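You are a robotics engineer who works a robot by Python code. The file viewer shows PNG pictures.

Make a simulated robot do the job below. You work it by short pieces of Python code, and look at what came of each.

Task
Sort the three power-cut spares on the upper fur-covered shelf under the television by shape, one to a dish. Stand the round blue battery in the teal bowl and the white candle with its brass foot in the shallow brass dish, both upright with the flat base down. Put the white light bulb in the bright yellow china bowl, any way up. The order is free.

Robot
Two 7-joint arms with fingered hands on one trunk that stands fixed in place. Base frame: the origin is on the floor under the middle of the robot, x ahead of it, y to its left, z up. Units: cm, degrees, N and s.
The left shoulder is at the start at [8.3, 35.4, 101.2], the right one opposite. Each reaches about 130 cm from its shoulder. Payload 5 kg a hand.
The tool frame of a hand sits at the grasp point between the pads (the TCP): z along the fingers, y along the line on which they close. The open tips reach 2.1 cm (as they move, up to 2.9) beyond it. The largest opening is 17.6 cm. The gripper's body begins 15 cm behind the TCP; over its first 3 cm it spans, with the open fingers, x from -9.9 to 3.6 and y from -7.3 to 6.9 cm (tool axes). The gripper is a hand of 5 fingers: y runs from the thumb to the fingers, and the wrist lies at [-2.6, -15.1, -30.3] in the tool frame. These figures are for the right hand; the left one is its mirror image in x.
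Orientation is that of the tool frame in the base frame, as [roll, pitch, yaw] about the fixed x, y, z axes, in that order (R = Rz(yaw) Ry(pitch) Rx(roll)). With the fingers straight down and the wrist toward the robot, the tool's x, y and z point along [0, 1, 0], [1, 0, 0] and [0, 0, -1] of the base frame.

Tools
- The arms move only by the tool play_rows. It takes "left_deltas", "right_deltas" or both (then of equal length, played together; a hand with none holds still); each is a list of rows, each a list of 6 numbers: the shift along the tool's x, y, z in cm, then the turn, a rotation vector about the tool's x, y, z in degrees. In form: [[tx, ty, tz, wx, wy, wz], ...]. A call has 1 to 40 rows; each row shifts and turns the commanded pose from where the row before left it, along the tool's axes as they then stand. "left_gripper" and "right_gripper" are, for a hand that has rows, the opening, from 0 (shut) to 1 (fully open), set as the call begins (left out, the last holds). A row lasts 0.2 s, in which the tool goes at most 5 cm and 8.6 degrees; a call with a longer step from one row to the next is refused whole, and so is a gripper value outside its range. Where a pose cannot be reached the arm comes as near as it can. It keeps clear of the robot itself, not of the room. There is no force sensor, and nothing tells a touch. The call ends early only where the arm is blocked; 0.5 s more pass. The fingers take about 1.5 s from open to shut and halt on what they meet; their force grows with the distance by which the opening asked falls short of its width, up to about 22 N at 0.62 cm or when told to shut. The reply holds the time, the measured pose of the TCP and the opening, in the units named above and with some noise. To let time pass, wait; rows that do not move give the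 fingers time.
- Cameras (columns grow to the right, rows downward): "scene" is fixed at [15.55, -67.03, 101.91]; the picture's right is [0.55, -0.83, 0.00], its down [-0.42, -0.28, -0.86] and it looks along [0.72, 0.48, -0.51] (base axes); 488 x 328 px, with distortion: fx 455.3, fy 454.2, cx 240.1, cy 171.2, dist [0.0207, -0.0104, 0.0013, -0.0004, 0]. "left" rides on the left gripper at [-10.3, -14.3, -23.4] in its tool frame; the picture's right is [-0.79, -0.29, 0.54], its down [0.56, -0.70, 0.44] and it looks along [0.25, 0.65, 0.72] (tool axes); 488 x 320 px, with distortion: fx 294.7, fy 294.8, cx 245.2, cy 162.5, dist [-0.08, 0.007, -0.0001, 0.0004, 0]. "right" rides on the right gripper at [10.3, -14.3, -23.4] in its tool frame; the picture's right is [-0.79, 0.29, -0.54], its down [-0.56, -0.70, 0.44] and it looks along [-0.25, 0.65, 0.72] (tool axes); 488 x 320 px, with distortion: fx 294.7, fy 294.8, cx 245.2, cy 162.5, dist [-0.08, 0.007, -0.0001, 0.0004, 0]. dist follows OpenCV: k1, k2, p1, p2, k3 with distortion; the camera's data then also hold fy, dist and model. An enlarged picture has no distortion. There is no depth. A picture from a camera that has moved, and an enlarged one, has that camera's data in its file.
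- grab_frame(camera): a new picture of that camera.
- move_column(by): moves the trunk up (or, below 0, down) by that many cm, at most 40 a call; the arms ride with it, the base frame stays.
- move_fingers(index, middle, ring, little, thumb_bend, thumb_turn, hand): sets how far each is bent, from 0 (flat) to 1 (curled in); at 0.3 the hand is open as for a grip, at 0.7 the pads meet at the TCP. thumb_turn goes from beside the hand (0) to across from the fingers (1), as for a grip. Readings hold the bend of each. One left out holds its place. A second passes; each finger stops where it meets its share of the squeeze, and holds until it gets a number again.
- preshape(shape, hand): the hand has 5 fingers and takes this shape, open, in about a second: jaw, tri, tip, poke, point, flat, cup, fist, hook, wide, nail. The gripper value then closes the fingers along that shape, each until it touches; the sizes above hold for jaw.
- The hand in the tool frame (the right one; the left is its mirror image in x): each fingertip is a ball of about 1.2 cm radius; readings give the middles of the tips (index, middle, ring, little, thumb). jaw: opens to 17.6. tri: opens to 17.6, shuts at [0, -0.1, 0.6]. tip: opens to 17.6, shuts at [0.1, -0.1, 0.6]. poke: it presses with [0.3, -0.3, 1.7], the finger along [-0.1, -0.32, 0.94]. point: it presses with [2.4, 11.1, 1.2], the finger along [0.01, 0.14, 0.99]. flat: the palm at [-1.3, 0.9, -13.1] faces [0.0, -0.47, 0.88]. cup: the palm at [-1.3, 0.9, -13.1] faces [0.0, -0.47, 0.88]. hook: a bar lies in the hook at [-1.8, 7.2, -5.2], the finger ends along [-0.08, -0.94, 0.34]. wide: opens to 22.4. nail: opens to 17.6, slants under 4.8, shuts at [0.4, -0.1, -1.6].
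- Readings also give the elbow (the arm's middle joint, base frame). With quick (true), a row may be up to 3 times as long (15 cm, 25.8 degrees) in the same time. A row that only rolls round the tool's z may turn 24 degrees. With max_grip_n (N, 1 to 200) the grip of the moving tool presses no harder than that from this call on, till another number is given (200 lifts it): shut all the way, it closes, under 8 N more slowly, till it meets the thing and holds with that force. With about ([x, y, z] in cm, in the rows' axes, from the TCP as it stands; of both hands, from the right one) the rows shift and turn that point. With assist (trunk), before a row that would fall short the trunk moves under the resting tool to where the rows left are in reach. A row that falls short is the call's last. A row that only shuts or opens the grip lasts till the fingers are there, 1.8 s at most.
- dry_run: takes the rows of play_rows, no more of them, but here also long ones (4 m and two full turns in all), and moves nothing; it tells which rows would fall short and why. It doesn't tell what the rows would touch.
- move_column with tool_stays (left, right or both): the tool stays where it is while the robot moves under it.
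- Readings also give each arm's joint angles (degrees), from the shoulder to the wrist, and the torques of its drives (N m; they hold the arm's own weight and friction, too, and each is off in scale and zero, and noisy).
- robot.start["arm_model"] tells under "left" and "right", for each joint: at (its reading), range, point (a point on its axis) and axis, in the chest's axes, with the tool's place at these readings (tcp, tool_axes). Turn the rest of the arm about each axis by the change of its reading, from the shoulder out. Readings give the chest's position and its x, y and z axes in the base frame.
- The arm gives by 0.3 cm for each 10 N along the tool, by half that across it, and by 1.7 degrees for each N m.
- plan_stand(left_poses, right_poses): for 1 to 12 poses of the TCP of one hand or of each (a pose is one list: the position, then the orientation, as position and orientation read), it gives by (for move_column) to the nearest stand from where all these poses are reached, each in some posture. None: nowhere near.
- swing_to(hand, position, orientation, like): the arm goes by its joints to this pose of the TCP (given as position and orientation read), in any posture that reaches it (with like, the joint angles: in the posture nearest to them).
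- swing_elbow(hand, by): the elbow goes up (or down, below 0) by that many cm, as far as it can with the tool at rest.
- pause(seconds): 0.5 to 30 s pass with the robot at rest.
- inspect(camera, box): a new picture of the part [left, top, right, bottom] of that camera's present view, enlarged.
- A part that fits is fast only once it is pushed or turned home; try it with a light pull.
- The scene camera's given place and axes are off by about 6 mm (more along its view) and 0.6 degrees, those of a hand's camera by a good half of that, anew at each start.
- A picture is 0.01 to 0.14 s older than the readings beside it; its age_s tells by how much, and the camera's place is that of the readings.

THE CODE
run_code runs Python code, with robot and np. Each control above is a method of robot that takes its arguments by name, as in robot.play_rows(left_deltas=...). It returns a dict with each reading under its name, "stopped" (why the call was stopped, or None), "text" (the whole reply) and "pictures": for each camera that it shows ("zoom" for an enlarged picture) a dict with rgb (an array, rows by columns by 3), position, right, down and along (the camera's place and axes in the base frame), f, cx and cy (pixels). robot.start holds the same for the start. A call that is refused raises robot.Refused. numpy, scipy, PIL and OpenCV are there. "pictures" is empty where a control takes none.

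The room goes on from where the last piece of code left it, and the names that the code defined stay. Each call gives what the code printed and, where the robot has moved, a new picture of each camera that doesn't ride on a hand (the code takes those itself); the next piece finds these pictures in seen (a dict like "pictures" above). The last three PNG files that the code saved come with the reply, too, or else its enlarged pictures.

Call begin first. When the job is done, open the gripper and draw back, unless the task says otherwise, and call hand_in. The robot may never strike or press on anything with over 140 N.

Request:
begin()

```text
The code runs in /workdir/runs/start0.
time_s: 0.0
left_position: [82.34, 0.99, 69.57]
left_orientation: [-179.9, 0.1, 90.0]
left_grip_width: 17.57
left_shape: jaw
left_bend: [0.3, 0.3, 0.3, 0.3, 0.3, 0.97]
left_fingertips: [[-1.13, 9.99, 0.63], [1.93, 9.95, 0.72], [4.89, 10.07, 0.0], [7.45, 9.73, -3.17], [-0.07, -10.08, 0.33]]
left_joint angles: [60.1, -3.1, -36.6, 102.7, 2.3, -110.8, 37.5]
left_joint torques: [71.94, -17.41, 14.41, 27.92, -3.27, 3.53, 1.74]
left_elbow: [45.86, 30.39, 68.45]
right_position: [75.77, -51.35, 71.74]
right_orientation: [-179.9, 0.1, 90.0]
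right_grip_width: 17.55
right_shape: jaw
right_bend: [0.3, 0.3, 0.3, 0.3, 0.3, 0.97]
right_fingertips: [[1.11, 10.05, 0.55], [-1.91, 10.0, 0.68], [-4.78, 10.09, 0.03], [-7.48, 9.75, -3.24], [0.04, -10.15, 0.42]]
right_joint angles: [46.1, 55.0, -13.3, 120.3, 50.1, -92.0, 31.8]
right_joint torques: [55.81, 23.87, 35.77, 3.86, -2.21, 5.86, 0.31]
right_elbow: [26.74, -75.83, 77.96]
trunk travel left (down, up): [-17.5, 62.6]
chest position: [7.86, 0.02, 102.18]
chest axes: [[0.964, -0.0004, -0.2657], [0.0004, 1.0, 0.0], [0.2657, -0.0001, 0.964]]
at 0 s; pictures: scene
```

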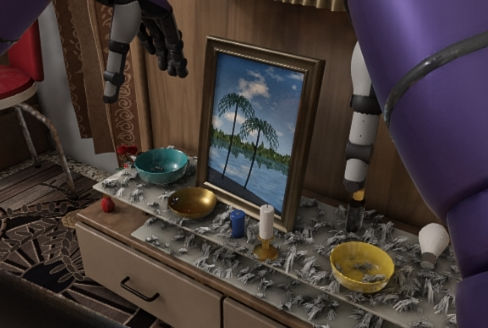

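```python
from PIL import Image
import json
print(robot.start.keys())
print(robot.start['arm_model'])
def save(p,name,scale=1):
    im=Image.fromarray(np.asarray(p['rgb']).astype(np.uint8))
    if scale!=1: im=im.resize((int(im.width*scale),int(im.height*scale)),Image.LANCZOS)
    im.save(name)
def meta(p): return {k:(np.round(v,4).tolist() if hasattr(v,'__len__') and not isinstance(v,str) else v) for k,v in p.items() if k!='rgb'}
S0=robot.start['pictures']['scene']; print(meta(S0))
L0=robot.grab_frame(camera='left')['pictures']['left']; print(meta(L0))
R0=robot.grab_frame(camera='right')['pictures']['right']; print(meta(R0))
save(S0,'s.png',2.5);save(L0,'l.png',2.5);save(R0,'r.png',2.5)
```

```text
dict_keys(['stopped', 'text', 'time_s', 'left_position', 'left_orientation', 'left_grip_width', 'left_shape', 'left_bend', 'left_fingertips', 'left_joint angles', 'left_joint torques', 'left_elbow', 'right_position', 'right_orientation', 'right_grip_width', 'right_shape', 'right_bend', 'right_fingertips', 'right_joint angles', 'right_joint torques', 'right_elbow', 'trunk travel left (down, up)', 'chest position', 'chest axes', 'pictures', 'arm_model'])
{'left': {'at': [60.13, -3.08, -36.57, 102.72, 2.35, -110.76, 37.47], 'range': [[-66.0, 170.0], [-23.0, 147.0], [-147.0, 147.0], [2.0, 144.0], [-164.0, 164.0], [-115.0, 115.0], [-172.0, 172.0]], 'point': [[0.68, 26.84, -0.73], [0.68, 35.42, -0.73], [13.75, 34.61, -7.99], [45.59, 30.54, -22.29], [51.38, 21.49, -11.55], [56.42, 3.68, 13.73], [60.82, 3.67, 10.44]], 'axis': [[0.0, -1.0, 0.0], [0.4855, 0.0, 0.8743], [-0.873, 0.0538, 0.4848], [-0.327, -0.802, -0.4999], [-0.1608, 0.5685, -0.8068], [-0.3649, -0.7938, -0.4866], [-0.8006, 0.0007, 0.5992]], 'slides': [False, False, False, False, False, False, False], 'tcp': [79.33, 1.03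, -11.13], 'tool_axes': [[0.0004, 1.0, -0.0006], [0.9604, -0.0002, 0.2787], [0.2787, -0.0007, -0.9604]]}, 'right': {'at': [46.08, 55.01, -13.29, 120.32, 50.14, -92.01, 31.75], 'range': [[-66.0, 170.0], [-23.0, 147.0], [-147.0, 147.0], [2.0, 144.0], [-164.0, 164.0], [-115.0, 115.0], [-172.0, 172.0]], 'point': [[0.68, -26.84, -0.73], [0.68, -35.41, -0.73], [6.95, -47.68, -6.59], [24.53, -75.82, -18.14], [34.44, -70.4, -7.98], [49.52, -53.88, 13.96], [53.92, -53.88, 10.66]], 'axis': [[0.0, -1.0, 0.0], [-0.6832, 0.0, -0.7302], [0.4187, -0.8193, -0.3917], [-0.4253, -0.5581, 0.7125], [0.4813, 0.5273, 0.7002], [0.3159, -0.8495, 0.4226], [0.8003, -0.0007, -0.5996]], 'slides': [False, False, False, False, False, False, False], 'tcp': [72.42, -51.29, -10.92], 'tool_axes': [[-0.0004, 1.0, -0.0017], [0.9605, 0.0009, 0.2783], [0.2783, -0.0015, -0.9605]]}}
{'position': [15.55, -67.03, 101.91], 'right': [0.5523, -0.8336, 0.0], 'down': [-0.4232, -0.2804, -0.8616], 'along': [0.7182, 0.4759, -0.5077], 'f': 455.3, 'cx': 240.1, 'cy': 171.2, 'fy': 454.2, 'dist': [0.0207, -0.0104, 0.0013, -0.0004, 0.0], 'model': 'radial', 'age_s': 0.016}
{'position': [68.13, -9.27, 93.01], 'right': [-0.2887, -0.7915, -0.5386], 'down': [-0.7034, 0.557, -0.4415], 'along': [0.6495, 0.2513, -0.7175], 'f': 294.7, 'cx': 245.2, 'cy': 162.5, 'fy': 294.8, 'dist': [-0.08, 0.007, -0.0001, 0.0004, 0.0], 'model': 'radial', 'age_s': 0.026}
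{'position': [61.65, -40.99, 94.97], 'right': [0.2884, -0.7903, 0.5406], 'down': [-0.7032, -0.558, -0.4407], 'along': [0.6499, -0.2531, -0.7166], 'f': 294.7, 'cx': 245.2, 'cy': 162.5, 'fy': 294.8, 'dist': [-0.08, 0.007, -0.0001, 0.0004, 0.0], 'model': 'radial', 'age_s': 0.046}
at 0 s; pictures: s.png, l.png, r.png
```

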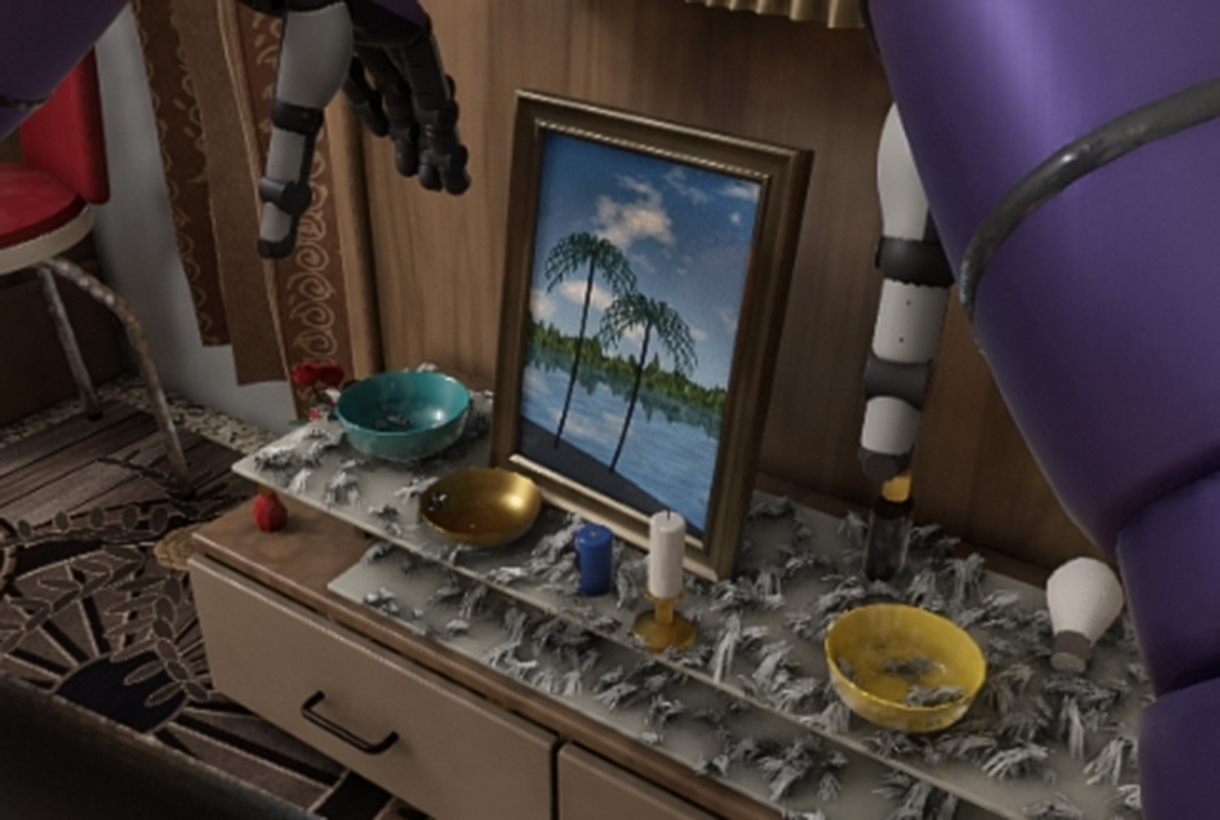

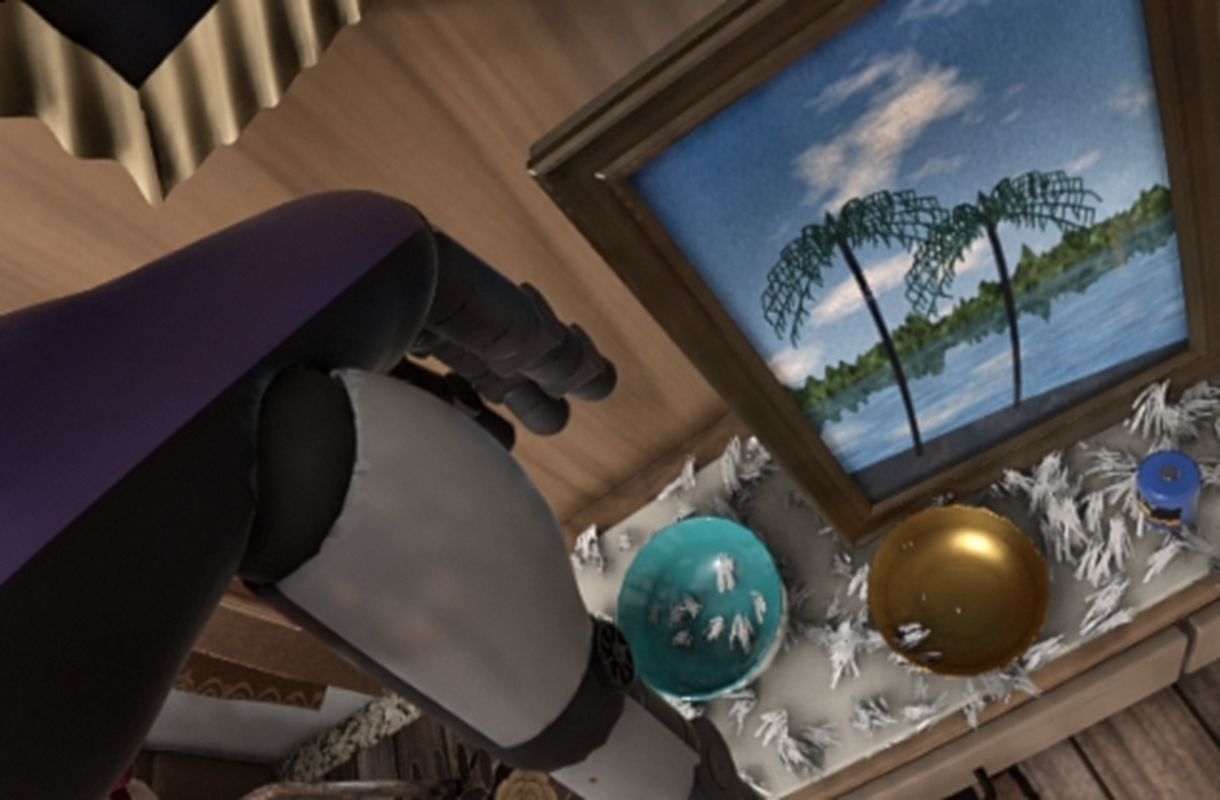

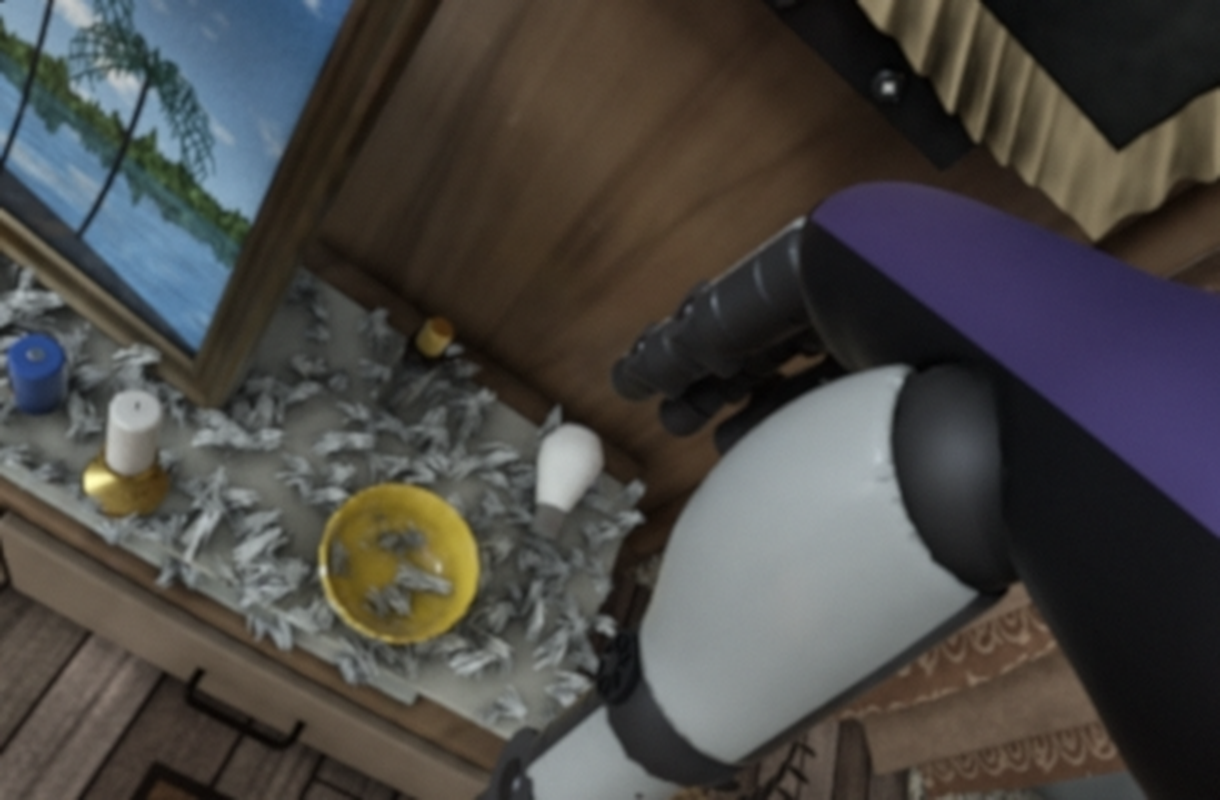

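```python
import cv2
from scipy.spatial.transform import Rotation as Rot
def Kd(p):
    K=np.array([[p['f'],0,p['cx']],[0,p.get('fy',p['f']),p['cy']],[0,0,1.]])
    d=np.array(p.get('dist',[0]*5) or [0]*5,float)
    return K,d
def ray(p,u,v):
    K,d=Kd(p)
    n=cv2.undistortPoints(np.array([[[u,v]]],float),K,d)[0,0]
    r=n[0]*np.array(p['right'])+n[1]*np.array(p['down'])+np.array(p['along'])
    return np.array(p['position'],float),r/np.linalg.norm(r)
def proj(p,X):
    K,d=Kd(p)
    X=np.atleast_2d(np.array(X,float))-np.array(p['position'])
    c=X@np.array([p['right'],p['down'],p['along']]).T
    return cv2.projectPoints(c,np.zeros(3),np.zeros(3),K,d)[0][:,0]
def tri(*obs):
    A=np.zeros((3,3));b=np.zeros(3);rs=[]
    for p,u,v in obs:
        o,r=ray(p,u,v);M=np.eye(3)-np.outer(r,r);A+=M;b+=M@o;rs.append((o,M))
    X=np.linalg.solve(A,b)
    return np.round(X,2),[round(float(np.linalg.norm(M@(X-o))),2) for o,M in rs]
def onz(p,u,v,z):
    o,r=ray(p,u,v);return np.round(o+r*(z-o[2])/r[2],2)
k=2.5
def q(p,u,v,k=2.5): return (p,(u+.5)/k-.5,(v+.5)/k-.5)
print('bat top',tri(q(S0,594,534),q(L0,1170,473),q(R0,36,354)))
print('candle top',tri(q(S0,667,517),q(R0,136,408)))
print('teal',tri(q(S0,403,401),q(L0,700,608)))
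print('brass',tri(q(S0,480,499),q(L0,958,590)))
print('yellow',tri(q(S0,905,655),q(R0,399,562)))
print('bulb',tri(q(S0,1084,592),q(R0,570,455)))
print('bulb base',tri(q(S0,1068,662),q(R0,546,528)))
print('bottle top',tri(q(S0,897,485),q(R0,436,333)))
print('frame TL',tri(q(S0,518,91),q(L0,529,165)))
print('frame BR',tri(q(S0,722,582),q(R0,208,405)))
z1=robot.inspect(camera='scene',box=[120,130,300,270])['pictures']['zoom'];print(meta(z1),z1['rgb'].shape)
z2=robot.inspect(camera='scene',box=[300,170,480,310])['pictures']['zoom']
save(z1,'z1.png');save(z2,'z2.png')
```

```text
Traceback (most recent call last):
  File "code2", line 28, in <module>
    print('bat top',tri(q(S0,594,534),q(L0,1170,473),q(R0,36,354)))
                    ~~~^^^^^^^^^^^^^^^^^^^^^^^^^^^^^^^^^^^^^^^^^^^
  File "code2", line 21, in tri
    o,r=ray(p,u,v);M=np.eye(3)-np.outer(r,r);A+=M;b+=M@o;rs.append((o,M))
        ~~~^^^^^^^
  File "code2", line 9, in ray
    K,d=Kd(p)
        ~~^^^
  File "code2", line 6, in Kd
    d=np.array(p.get('dist',[0]*5) or [0]*5,float)
               ^^^^^^^^^^^^^^^^^^^^^^^^^^^^
ValueError: The truth value of an array with more than one element is ambiguous. Use a.any() or a.all()
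at 0 s; pictures: none, as the robot has not moved
```

```python
def Kd(p):
    K=np.array([[p['f'],0,p['cx']],[0,p.get('fy',p['f']),p['cy']],[0,0,1.]])
    d=p.get('dist',None)
    d=np.zeros(5) if d is None else np.array(d,float)
    return K,d
print('bat top',tri(q(S0,594,534),q(L0,1170,473),q(R0,36,354)))
print('candle top',tri(q(S0,667,517),q(R0,136,408)))
print('teal',tri(q(S0,403,401),q(L0,700,608)))
print('brass',tri(q(S0,480,499),q(L0,958,590)))
print('yellow',tri(q(S0,905,655),q(R0,399,562)))
print('bulb',tri(q(S0,1084,592),q(R0,570,455)))
print('bulb base',tri(q(S0,1068,662),q(R0,546,528)))
print('bottle top',tri(q(S0,897,485),q(R0,436,333)))
print('frame TL',tri(q(S0,518,91),q(L0,529,165)))
print('frame BR',tri(q(S0,722,582),q(R0,208,405)))
z1=robot.inspect(camera='scene',box=[120,130,300,270])['pictures']['zoom'];print(meta(z1),z1['rgb'].shape)
z2=robot.inspect(camera='scene',box=[300,170,480,310])['pictures']['zoom']
save(z1,'z1.png');save(z2,'z2.png')
```

```text
bat top (array([ 82.29, -21.99,  44.53]), [0.57, 0.56, 0.74])
candle top (array([ 81.03, -29.59,  49.33]), [0.35, 0.35])
teal (array([91.02,  7.71, 43.92]), [0.1, 0.1])
brass (array([83.66, -8.46, 41.77]), [0.2, 0.2])
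yellow (array([ 84.9 , -49.04,  41.33]), [0.43, 0.43])
bulb (array([104.02, -58.6 ,  39.09]), [0.21, 0.21])
bulb base (array([ 96.5 , -59.67,  37.36]), [0.0, 0.0])
bottle top (array([102.38, -41.47,  44.92]), [0.22, 0.22])
frame TL (array([97.35, -4.11, 76.54]), [0.24, 0.24])
frame BR (array([ 89.4 , -30.53,  37.63]), [0.58, 0.58])
{'position': [15.55, -67.03, 101.91], 'right': [0.5523, -0.8336, 0.0], 'down': [-0.4232, -0.2804, -0.8616], 'along': [0.7182, 0.4759, -0.5077], 'f': 1063.8, 'cx': 314.0, 'cy': 96.5, 'age_s': 0.016} (327, 488, 3)
at 0 s; pictures: z1.png, z2.png
```

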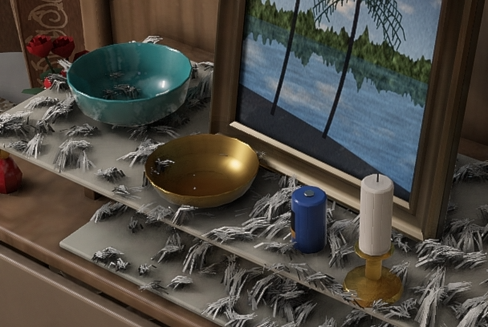

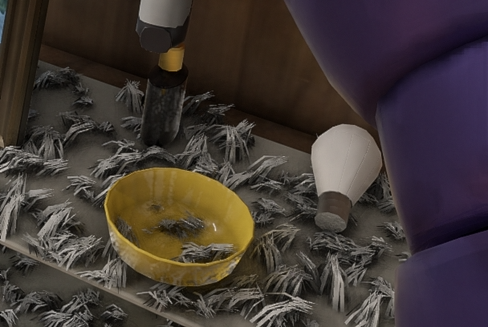

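```python
def zoom(cam,box,name=None,scale=2):
    p=robot.inspect(camera=cam,box=[int(round(b)) for b in box])['pictures']['zoom']
    if name: save(p,name,scale)
    return p
zs=zoom('scene',[205,195,305,265],'a.png')
zr=zoom('right',[0,120,130,215],'b.png')
zl=zoom('left',[340,170,488,280],'c.png')
for p in (zs,zr,zl): print(meta(p),p['rgb'].shape)
```

```text
{'position': [15.55, -67.03, 101.91], 'right': [0.5523, -0.8336, 0.0], 'down': [-0.4232, -0.2804, -0.8616], 'along': [0.7182, 0.4759, -0.5077], 'f': 2128.9, 'cx': 174.2, 'cy': -111.5, 'age_s': 0.016} (327, 488, 3)
{'position': [61.65, -40.99, 94.97], 'right': [0.2884, -0.7903, 0.5406], 'down': [-0.7032, -0.558, -0.4407], 'along': [0.6499, -0.2531, -0.7166], 'f': 935.6, 'cx': 844.1, 'cy': 143.4, 'age_s': 0.046} (321, 488, 3)
{'position': [68.13, -9.27, 93.01], 'right': [-0.2887, -0.7915, -0.5386], 'down': [-0.7034, 0.557, -0.4415], 'along': [0.6495, 0.2513, -0.7175], 'f': 796.5, 'cx': -237.9, 'cy': -20.5, 'age_s': 0.026} (321, 488, 3)
at 0 s; pictures: a.png, b.png, c.png
```

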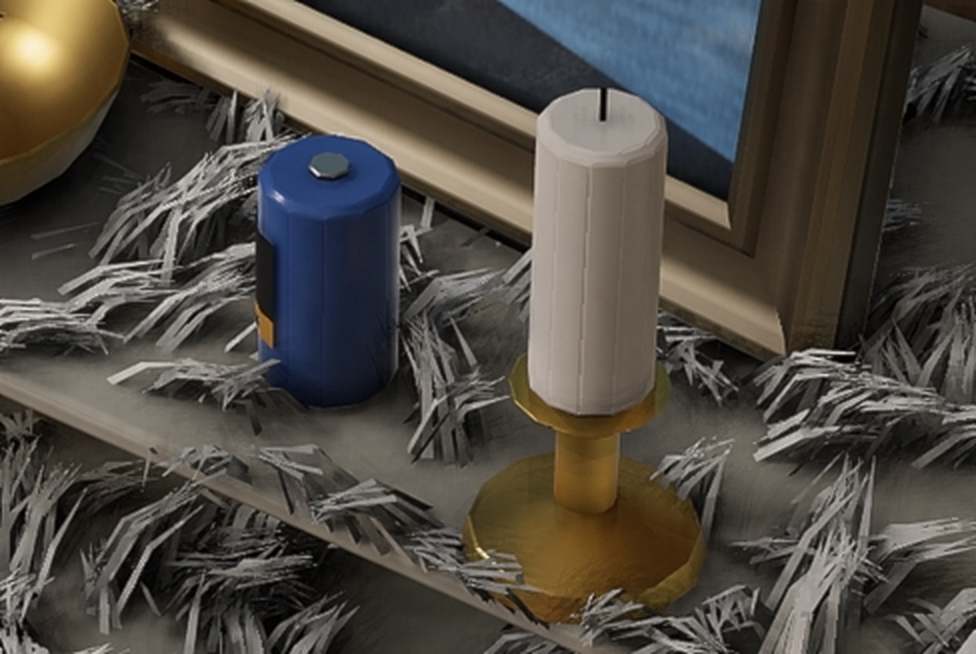

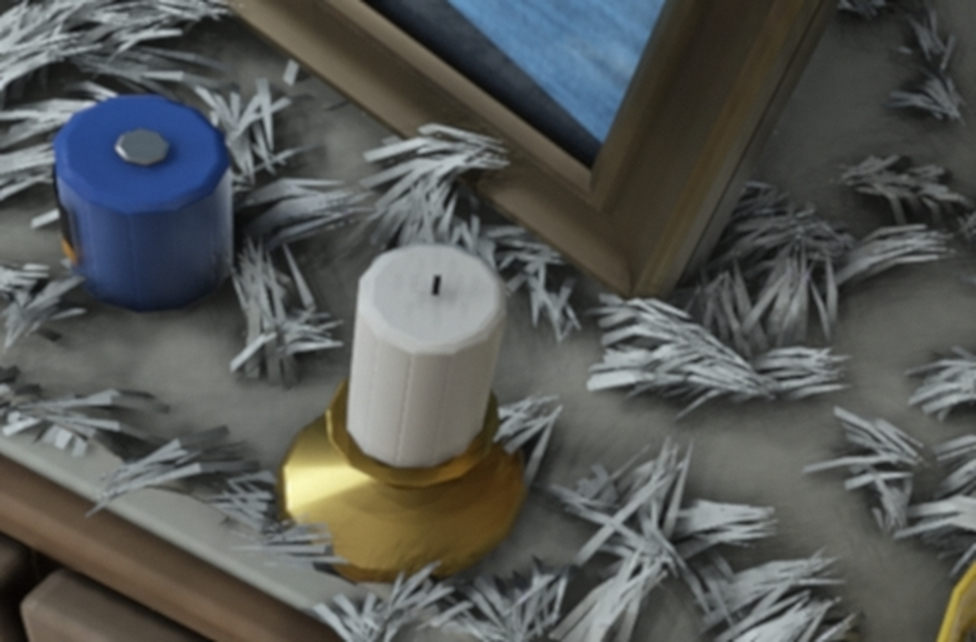

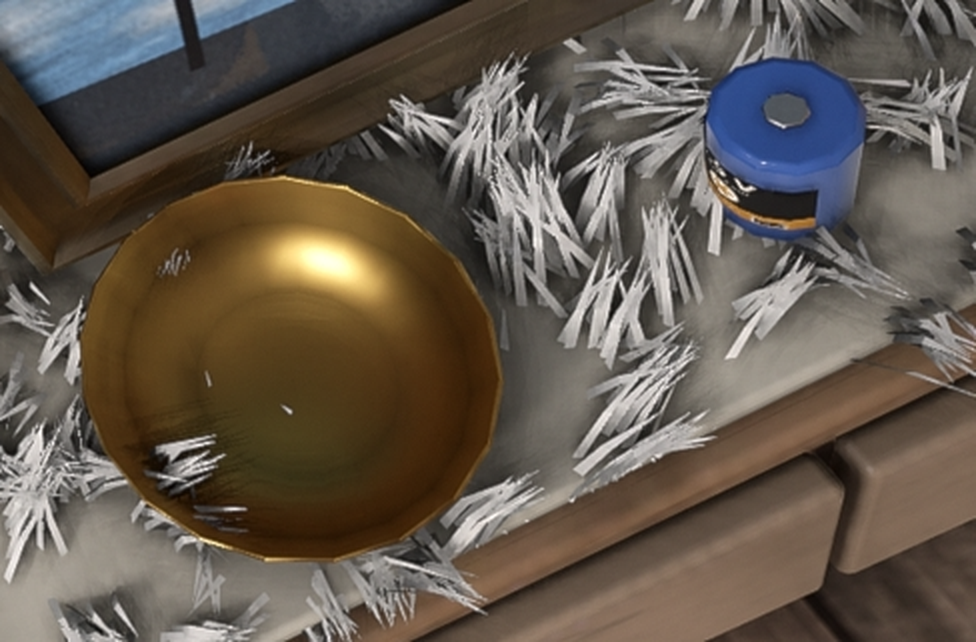

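```python
print('bat nub',tri(q(zs,328,163,2),q(zr,142,146,2),q(zl,786,110,2)))
print('bat nub LR',tri(q(zr,142,146,2),q(zl,786,110,2)))
print('wick base',tri(q(zs,604,120,2),q(zr,436,294,2)))
st=dict(robot.start)
def upd(r):
    for k_,v in r.items():
        if k_!='pictures': st[k_]=v
    if r.get('stopped'): print('STOPPED:',r['stopped'])
    return r
def RM(o): return Rot.from_euler('xyz',o,degrees=True)
def pose(h): return np.array(st[h+'_position'],float),RM(st[h+'_orientation'])
def rows_to(p0,R0_,p1,R1_,step=3.0,astep=6.0,ease=True):
    p0=np.array(p0,float);p1=np.array(p1,float)
    rv=(R0_.inv()*R1_).as_rotvec()
    n=int(max(1,np.ceil(np.linalg.norm(p1-p0)/step),np.ceil(np.degrees(np.linalg.norm(rv))/astep)))
    if ease and n>=2:
        w=np.array([0.35,0.7]+[1.0]*(n-1)+[0.7,0.35]); s=np.concatenate([[0],np.cumsum(w)/w.sum()])
    else: s=np.linspace(0,1,n+1)
    rows=[]
    for a,b in zip(s[:-1],s[1:]):
        Ra=R0_*Rot.from_rotvec(rv*a)
        t=Ra.inv().apply((p1-p0)*(b-a))
        rows.append([float(x) for x in list(t)+list(np.degrees(rv*(b-a)))])
    return rows
def show(h):
    print(h,'t',st['time_s'],st[h+'_position'],st[h+'_orientation'],'w',st[h+'_grip_width'],'elbow',st[h+'_elbow'],'q',st[h+'_joint angles'])
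def go(h,p=None,o=None,step=3.0,astep=6.0,grip=None,dry=False,**kw):
    p0,R0_=pose(h)
    p1=p0 if p is None else np.array(p,float)
    R1_=R0_ if o is None else (o if isinstance(o,Rot) else RM(o))
    rows=rows_to(p0,R0_,p1,R1_,step,astep)
    if dry:
        r=robot.dry_run(**{h+'_deltas':rows[:40]});print(r['text']);return r
    r=None
    for i in range(0,len(rows),40):
        a={h+'_deltas':rows[i:i+40]};a.update(kw)
        if grip is not None: a[h+'_gripper']=grip
        r=upd(robot.play_rows(**a))
        if r.get('stopped'): break
    show(h)
    return r
def grab(c,name=None,scale=2.5):
    r=robot.grab_frame(camera=c);upd(r);p=r['pictures'][c]
    if name: save(p,name,scale)
    return p
DOWN=[180,0,90]
r=go('left',[72,-3,72],DOWN)
print(r['text'])
r=go('right',[66,-51.35,74],DOWN)
L1=grab('left','l.png');R1=grab('right','r.png')
```

```text
bat nub (array([ 82.31, -22.03,  44.67]), [0.49, 0.68, 0.45])
bat nub LR (array([ 81.89, -21.94,  46.28]), [0.21, 0.21])
wick base (array([ 81.18, -29.67,  48.97]), [0.39, 0.39])
left t 2.5 [72.0, -2.93, 71.99] [-179.9, 0.2, 90.0] w 17.57 elbow [52.58, 38.73, 78.02] q [74.7, 7.4, -58.6, 113.0, 25.7, -116.5, 68.0]
time_s: 2.5
left_position: [72.0, -2.93, 71.99]
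left_orientation: [-179.9, 0.2, 90.0]
left_grip_width: 17.57
left_shape: jaw
left_bend: [0.3, 0.3, 0.3, 0.3, 0.3, 0.97]
left_fingertips: [[-1.13, 9.99, 0.63], [1.93, 9.95, 0.72], [4.89, 10.07, 0.0], [7.45, 9.73, -3.17], [-0.07, -10.08, 0.33]]
left_joint angles: [74.7, 7.4, -58.6, 113.0, 25.7, -116.5, 68.0]
left_joint torques: [65.93, -11.46, 26.18, 17.88, -4.94, 1.44, 1.8]
left_elbow: [52.58, 38.73, 78.02]
right_position: [75.75, -51.33, 71.76]
right_orientation: [-179.8, 0.1, 90.1]
right_grip_width: 17.55
right_shape: jaw
right_bend: [0.3, 0.3, 0.3, 0.3, 0.3, 0.97]
right_fingertips: [[1.11, 10.05, 0.55], [-1.91, 10.0, 0.68], [-4.78, 10.09, 0.03], [-7.48, 9.75, -3.24], [0.04, -10.15, 0.42]]
right_joint angles: [46.2, 55.0, -13.4, 120.3, 50.2, -92.1, 31.7]
right_joint torques: [55.85, 23.54, 36.84, 4.45, -2.29, 5.89, 0.25]
right_elbow: [26.74, -75.83, 77.96]
left joints allow a turn about the tool's z of: [240.0, -100.0]
trunk travel left (down, up): [-17.5, 62.6]
chest position: [7.85, 0.02, 102.18]
chest axes: [[0.9641, -0.0003, -0.2657], [0.0004, 1.0, 0.0], [0.2657, -0.0001, 0.9641]]
right t 5.1 [65.99, -51.26, 73.89] [179.8, -0.1, 90.0] w 17.56 elbow [19.12, -79.55, 80.65] q [33.1, 62.5, -0.5, 133.1, 56.6, -92.6, 37.6]
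at 5 s; pictures: scene, l.png, r.png
```

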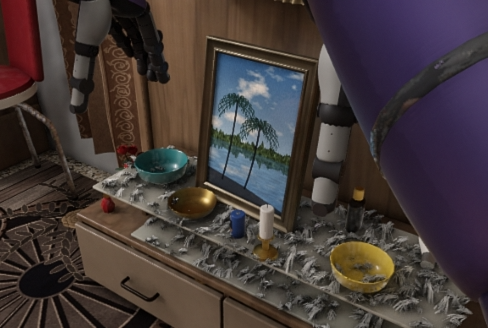

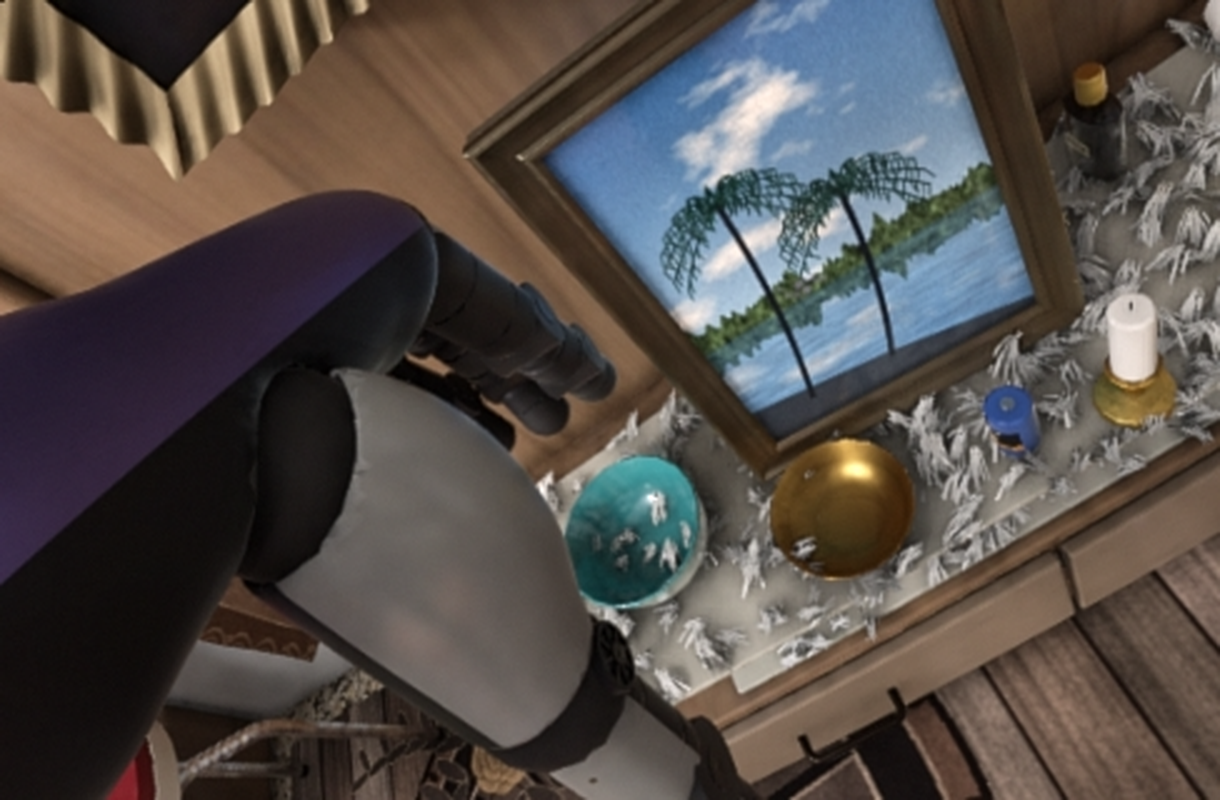

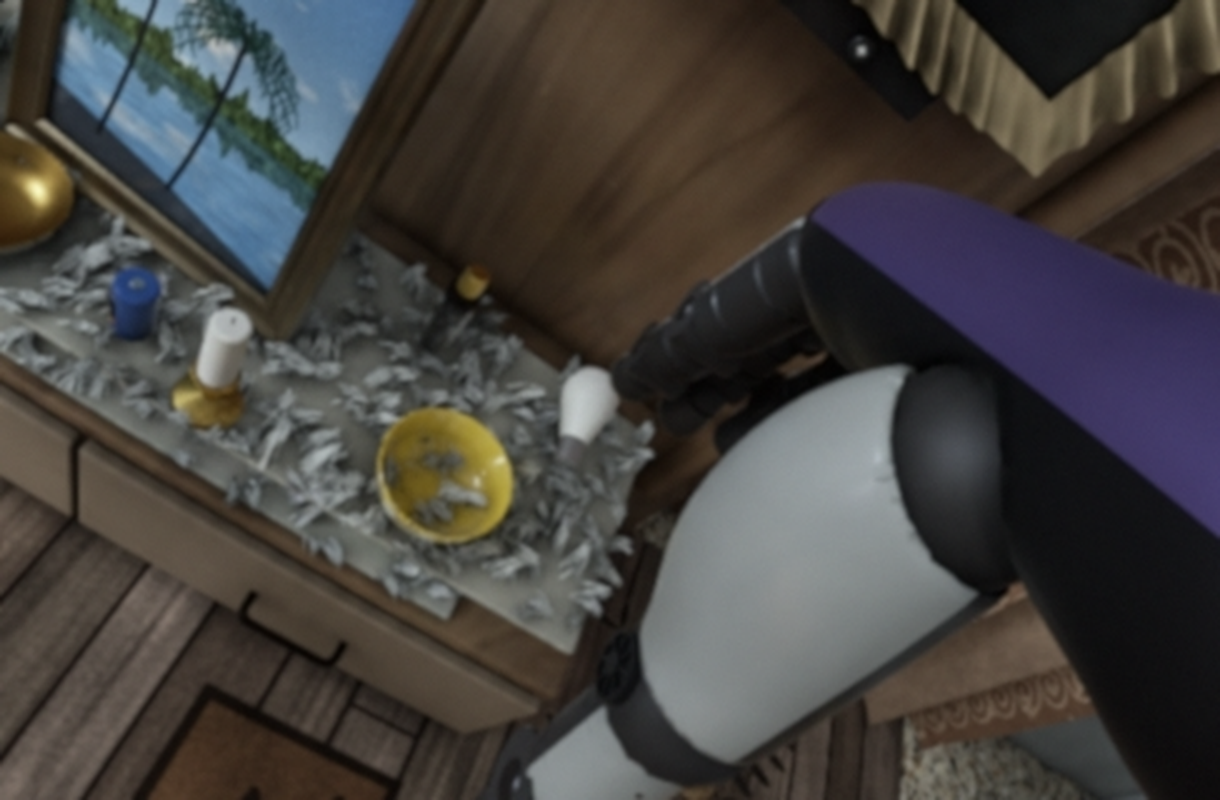

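```python
print('fringe L',tri(q(L0,160,203),q(L1,177,179)))
print('tv corner L',tri(q(L0,140,88),q(L1,167,90)))
print('fringe R',tri(q(R0,1097,240),q(R1,1035,177)))
print('tv corner R',tri(q(R0,1119,149),q(R1,1050,98)))
print('bracket',tri(q(R0,944,169),q(R1,911,121)))
print('frame TL',tri(q(S0,518,91),q(L0,529,165),q(L1,464,153)))
print('frame BL',tri(q(L0,856,547),q(L1,765,479)))
print('frame BR',tri(q(R0,208,405),q(R1,277,340)))
print('bat',tri(q(zl,786,110,2),q(L1,1008,403),q(zr,142,146,2),q(R1,136,285)))
print('wick',tri(q(zr,436,294,2),q(L1,1131,309),q(R1,231,323)))
print('bottle',tri(q(R0,437,326),q(L1,1090,71),q(R1,476,273)))
for h,ps in (('left',[[82.3,-22,44]+DOWN,[91,7.7,44]+DOWN,[81,-29.6,47]+DOWN,[83.6,-8.5,47]+DOWN]),('right',[[103,-58.6,40]+DOWN,[85,-49,42]+DOWN,[81,-29.6,47]+DOWN,[83.6,-8.5,47]+DOWN])):
    r=robot.plan_stand(**{h+'_poses':ps});print(r['text'])
```

```text
fringe L (array([102.78,  10.72,  84.96]), [0.16, 0.16])
tv corner L (array([104.93,   7.51,  88.29]), [0.08, 0.08])
fringe R (array([ 99.35, -65.59,  85.91]), [0.01, 0.01])
tv corner R (array([100.16, -62.27,  89.35]), [0.07, 0.07])
bracket (array([101.92, -58.11,  82.26]), [0.07, 0.07])
frame TL (array([97.43, -4.07, 76.58]), [0.31, 0.19, 0.15])
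frame BL (array([90.12, -4.28, 41.44]), [0.01, 0.01])
frame BR (array([ 87.73, -30.59,  40.51]), [0.01, 0.01])
bat (array([ 81.69, -21.94,  46.46]), [0.34, 0.24, 0.11, 0.43])
wick (array([ 79.79, -29.92,  51.93]), [0.15, 0.2, 0.23])
bottle (array([ 97.38, -41.04,  51.57]), [0.03, 0.18, 0.21])
by: -10.0
by: -10.0
at 5 s; pictures: scene
```

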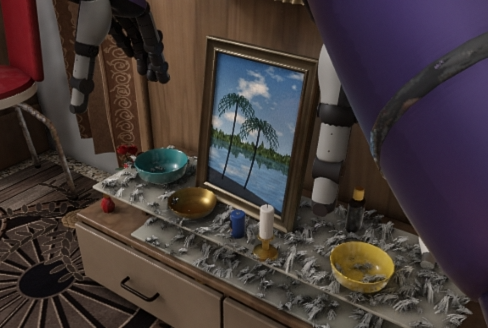

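```python
r=upd(robot.move_column(by=-10));print(r['text'])
L2=grab('left','l.png');R2=grab('right','r.png')
```

```text
time_s: 6.8
left_position: [72.04, -2.98, 62.24]
left_orientation: [-179.9, 0.2, 90.2]
left_grip_width: 17.57
left_shape: jaw
left_bend: [0.3, 0.3, 0.3, 0.3, 0.3, 0.97]
left_fingertips: [[-1.13, 9.99, 0.63], [1.93, 9.95, 0.72], [4.89, 10.07, 0.0], [7.45, 9.73, -3.17], [-0.07, -10.08, 0.33]]
left_joint angles: [86.9, 9.9, -64.3, 116.3, 32.4, -116.3, 76.8]
left_joint torques: [64.93, -11.18, 27.31, 16.92, -4.99, 0.64, 1.41]
left_elbow: [57.08, 40.74, 71.46]
right_position: [65.97, -51.29, 64.23]
right_orientation: [179.7, 0.2, 90.1]
right_grip_width: 17.56
right_shape: jaw
right_bend: [0.3, 0.3, 0.3, 0.3, 0.3, 0.97]
right_fingertips: [[1.11, 10.05, 0.55], [-1.91, 10.0, 0.68], [-4.78, 10.09, 0.03], [-7.48, 9.75, -3.24], [0.04, -10.15, 0.42]]
right_joint angles: [34.2, 70.9, 2.3, 136.5, 60.5, -86.6, 42.5]
right_joint torques: [38.21, 30.24, 37.17, -1.68, -2.86, 5.25, 0.29]
right_elbow: [18.34, -82.36, 76.1]
trunk travel left (down, up): [-7.5, 72.6]
chest position: [10.67, -0.08, 92.1]
chest axes: [[0.9233, -0.0003, -0.384], [0.0003, 1.0, -0.0001], [0.384, 0.0, 0.9233]]
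at 7 s; pictures: scene, l.png, r.png
```

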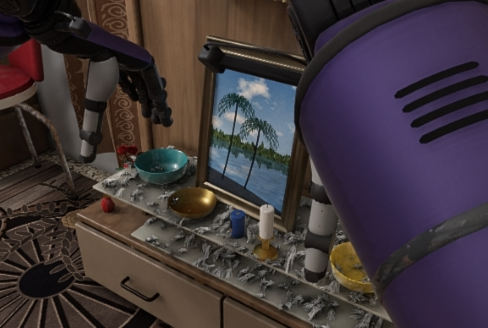

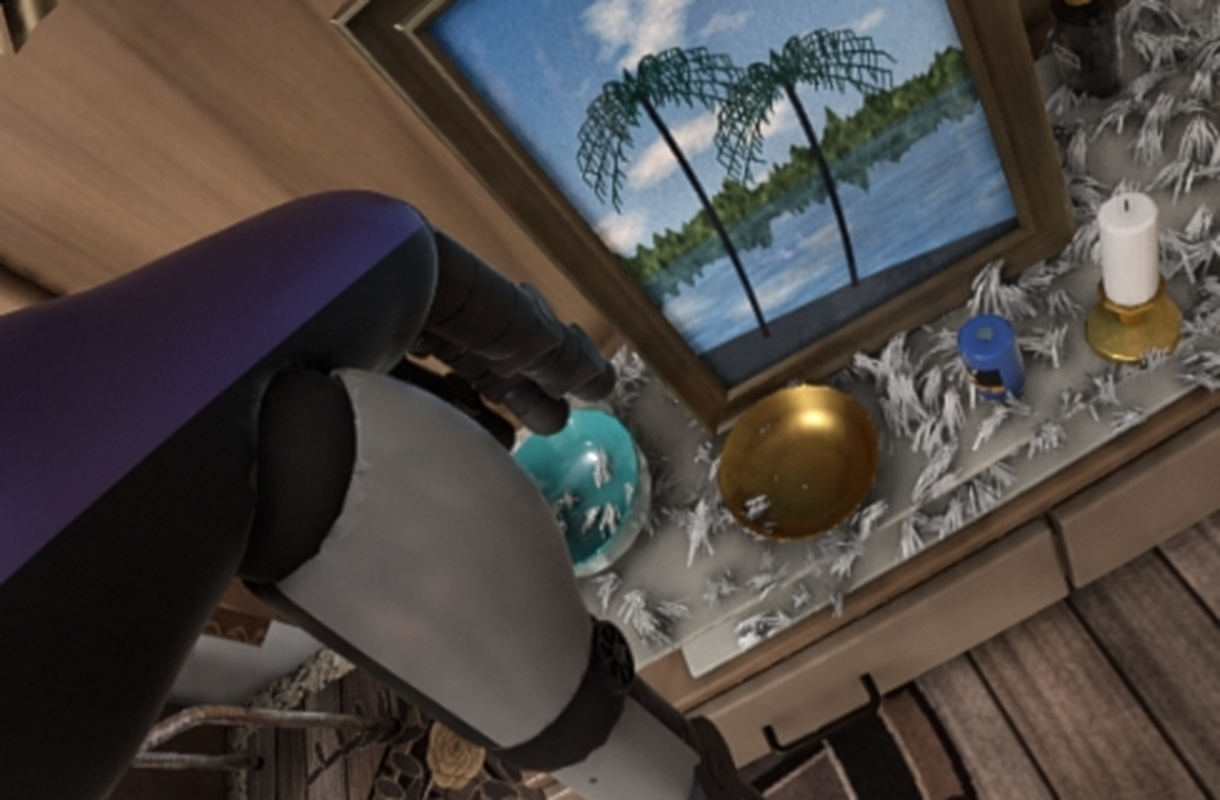

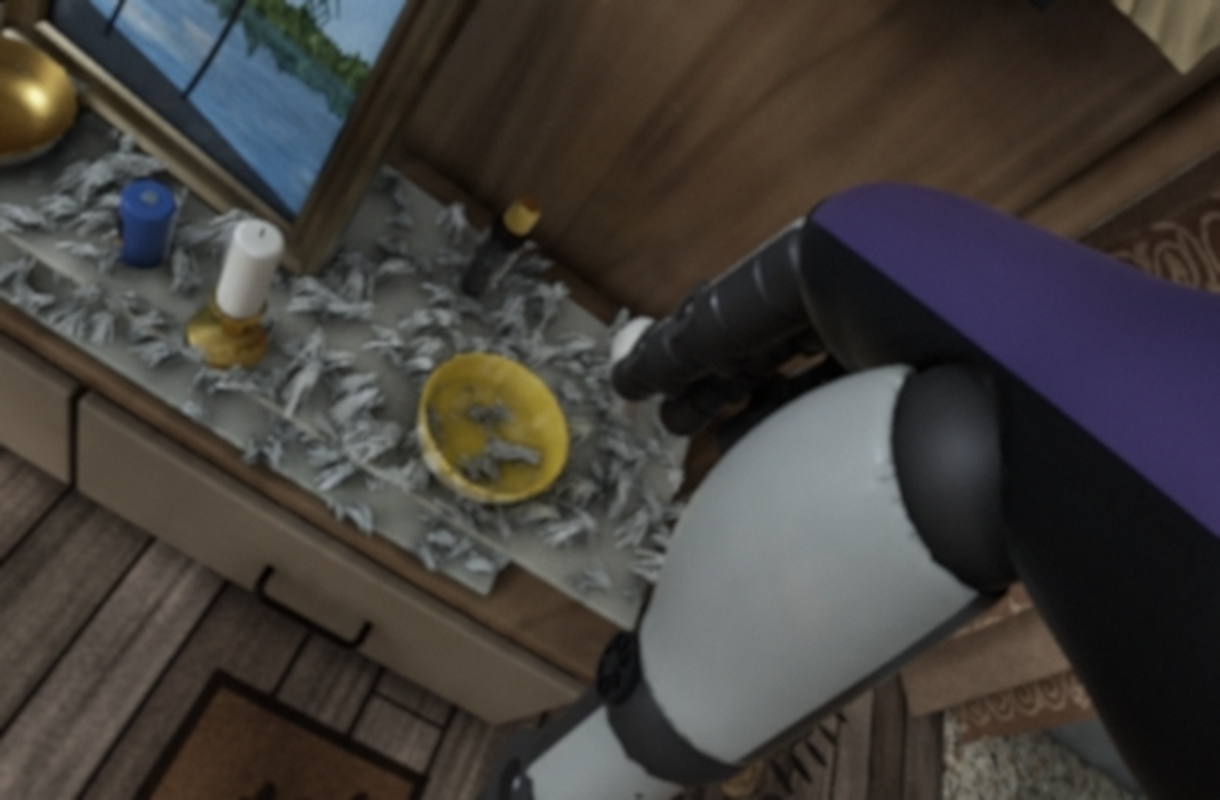

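```python
Z=[[0,0,0,0,0,0]]
def setgrip(h,g,n=1,**kw):
    r=upd(robot.play_rows(**{h+'_deltas':Z*n,h+'_gripper':g},**kw))
    print(h,'g',g,'w',st[h+'_grip_width'],'bend',st[h+'_bend'],'tips',st[h+'_fingertips'])
    return r
for sh in ('jaw','tip','tri'):
    upd(robot.preshape(shape=sh,hand='left'));print(sh,st['left_bend'],st['left_fingertips'])
    for g in (0.45,0.33,0.19):
        setgrip('left',g)
    grab('left',sh+'.png',2)
```

```text
jaw [0.3, 0.3, 0.3, 0.3, 0.3, 0.97] [[-1.13, 9.99, 0.63], [1.93, 9.95, 0.72], [4.89, 10.07, 0.0], [7.45, 9.73, -3.17], [-0.07, -10.08, 0.33]]
left g 0.45 w 7.89 bend [0.52, 0.52, 0.52, 0.52, 0.52, 1.0] tips [[-1.03, 5.18, 0.68], [1.92, 5.19, 0.72], [4.81, 5.26, 0.01], [7.52, 5.76, -2.12], [-0.02, -5.28, 0.56]]
left g 0.33 w 5.53 bend [0.58, 0.57, 0.57, 0.57, 0.58, 1.0] tips [[-0.98, 3.87, 0.66], [1.88, 4.0, 0.67], [4.79, 4.31, 0.04], [7.49, 4.6, -2.16], [-0.13, -3.74, 0.4]]
left g 0.19 w 3.09 bend [0.63, 0.62, 0.62, 0.62, 0.63, 1.0] tips [[-1.0, 2.82, 0.75], [1.91, 2.92, 0.72], [4.79, 3.01, 0.01], [7.35, 3.45, -2.06], [-0.06, -3.02, 0.47]]
tip [0.31, 0.92, 0.93, 0.93, 0.33, 0.98] [[0.01, 9.62, 0.55], [1.55, -0.62, -7.9], [4.35, -1.2, -9.06], [6.44, -1.5, -9.97], [-0.02, -9.99, 0.39]]
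left g 0.45 w 7.59 bend [0.52, 0.93, 0.95, 0.96, 0.53, 1.0] tips [[-0.01, 5.19, 0.76], [1.51, -0.66, -8.19], [4.34, -1.27, -9.63], [6.45, -1.39, -10.86], [0.02, -5.3, 0.57]]
left g 0.33 w 5.77 bend [0.56, 0.93, 0.95, 0.96, 0.57, 1.0] tips [[-0.03, 4.12, 0.7], [1.47, -0.66, -8.32], [4.34, -1.27, -9.63], [6.34, -1.33, -10.91], [-0.04, -4.23, 0.52]]
left g 0.19 w 3.17 bend [0.67, 0.95, 0.97, 0.98, 0.63, 1.0] tips [[-0.14, 2.12, 0.46], [1.52, -0.71, -8.75], [4.32, -1.25, -10.08], [6.38, -1.31, -11.2], [-0.12, -2.16, 0.35]]
tri [0.32, 0.36, 0.95, 0.96, 0.33, 0.98] [[-1.32, 9.36, 0.83], [1.58, 8.7, 0.64], [4.4, -1.37, -9.74], [6.27, -1.48, -10.89], [-0.02, -9.97, 0.43]]
left g 0.45 w 7.91 bend [0.52, 0.52, 0.95, 0.96, 0.52, 1.0] tips [[-1.48, 5.23, 0.69], [1.49, 5.2, 0.64], [4.4, -1.37, -9.74], [6.27, -1.48, -10.89], [-0.01, -5.4, 0.49]]
left g 0.33 w 5.47 bend [0.57, 0.57, 0.95, 0.96, 0.58, 1.0] tips [[-1.5, 4.13, 0.69], [1.53, 4.13, 0.76], [4.4, -1.37, -9.74], [6.41, -1.3, -10.86], [-0.01, -4.21, 0.65]]
left g 0.19 w 3.33 bend [0.62, 0.62, 0.95, 0.96, 0.62, 1.0] tips [[-1.49, 2.93, 0.74], [1.51, 2.89, 0.64], [4.4, -1.37, -9.74], [6.41, -1.3, -10.86], [-0.04, -3.1, 0.5]]
at 24 s; pictures: scene, jaw.png, tip.png, tri.png
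```

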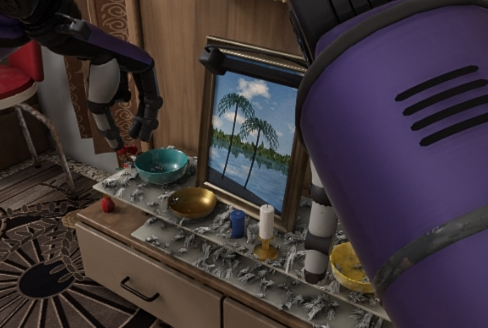

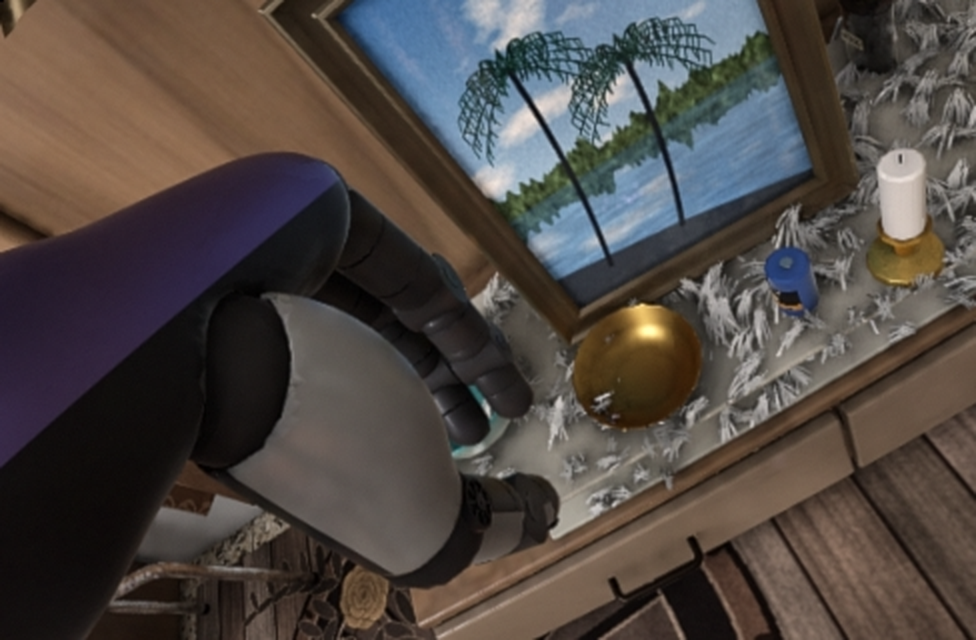

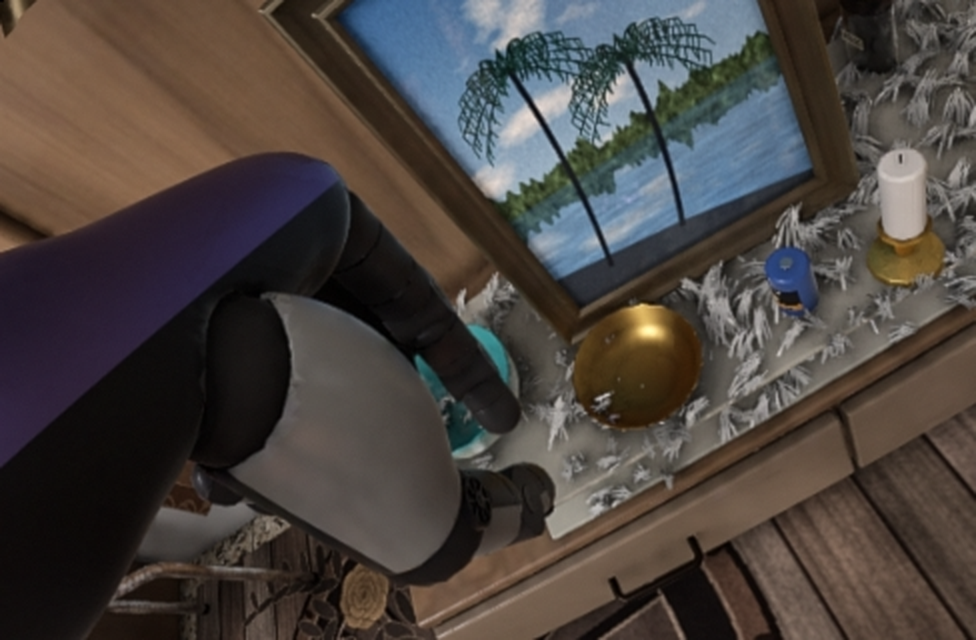

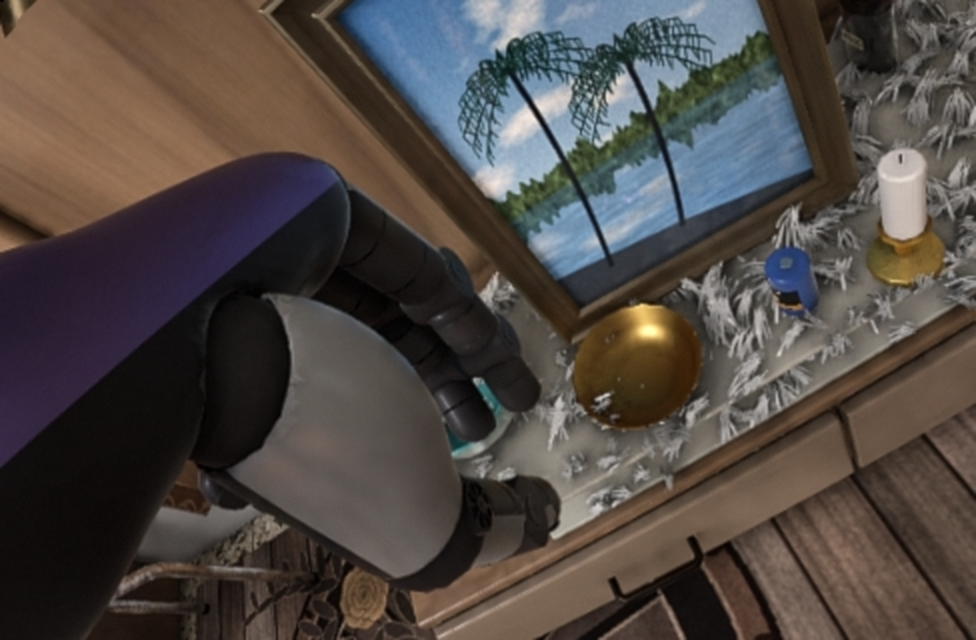

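```python
setgrip('left',0.36)
go('left',[72,-8,62],[180,0,46])
S=grab('scene')
def T2B(h,pts):
    p,R=pose(h);return p+R.apply(np.array(pts,float))
c=proj(S,T2B('left',[[0,0,-9]]))[0]
zp=zoom('scene',[c[0]-100,c[1]-67,c[0]+100,c[1]+67])
from PIL import ImageDraw
def overlay(p,name,polys=(),pts=(),scale=2.5):
    im=Image.fromarray(np.asarray(p['rgb']).astype(np.uint8));im=im.resize((int(im.width*scale),int(im.height*scale)),Image.LANCZOS)
    d=ImageDraw.Draw(im)
    for P,col in polys:
        uv=(proj(p,P)+.5)*scale-.5;d.line([tuple(x) for x in uv],fill=col,width=1)
    for P,col in pts:
        for u,v in (proj(p,P)+.5)*scale-.5:
            d.line([u-5,v,u+5,v],fill=col);d.line([u,v-5,u,v+5],fill=col)
    im.save(name)
polys=[(T2B('left',[[0,y,2],[0,y,-20]]),'yellow' if y%10 else 'red') for y in range(-10,11,2)]+[(T2B('left',[[0,-10,z],[0,10,z]]),'cyan') for z in range(0,-21,-5)]
overlay(zp,'a.png',polys,[(T2B('left',st['left_fingertips']),'lime')])
L3=grab('left','l.png')
```

```text
left g 0.36 w 6.24 bend [0.55, 0.55, 0.95, 0.96, 0.56, 1.0] tips [[-1.49, 4.39, 0.68], [1.48, 4.41, 0.71], [4.4, -1.37, -9.74], [6.41, -1.3, -10.86], [-0.01, -4.66, 0.47]]
left t 27.1 [71.96, -8.09, 62.02] [-179.8, -0.6, 45.7] w 6.28 elbow [57.57, 46.71, 76.01] q [92.2, 17.2, -66.8, 113.0, 51.9, -85.4, 40.5]
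at 27 s; pictures: scene, a.png, l.png
```

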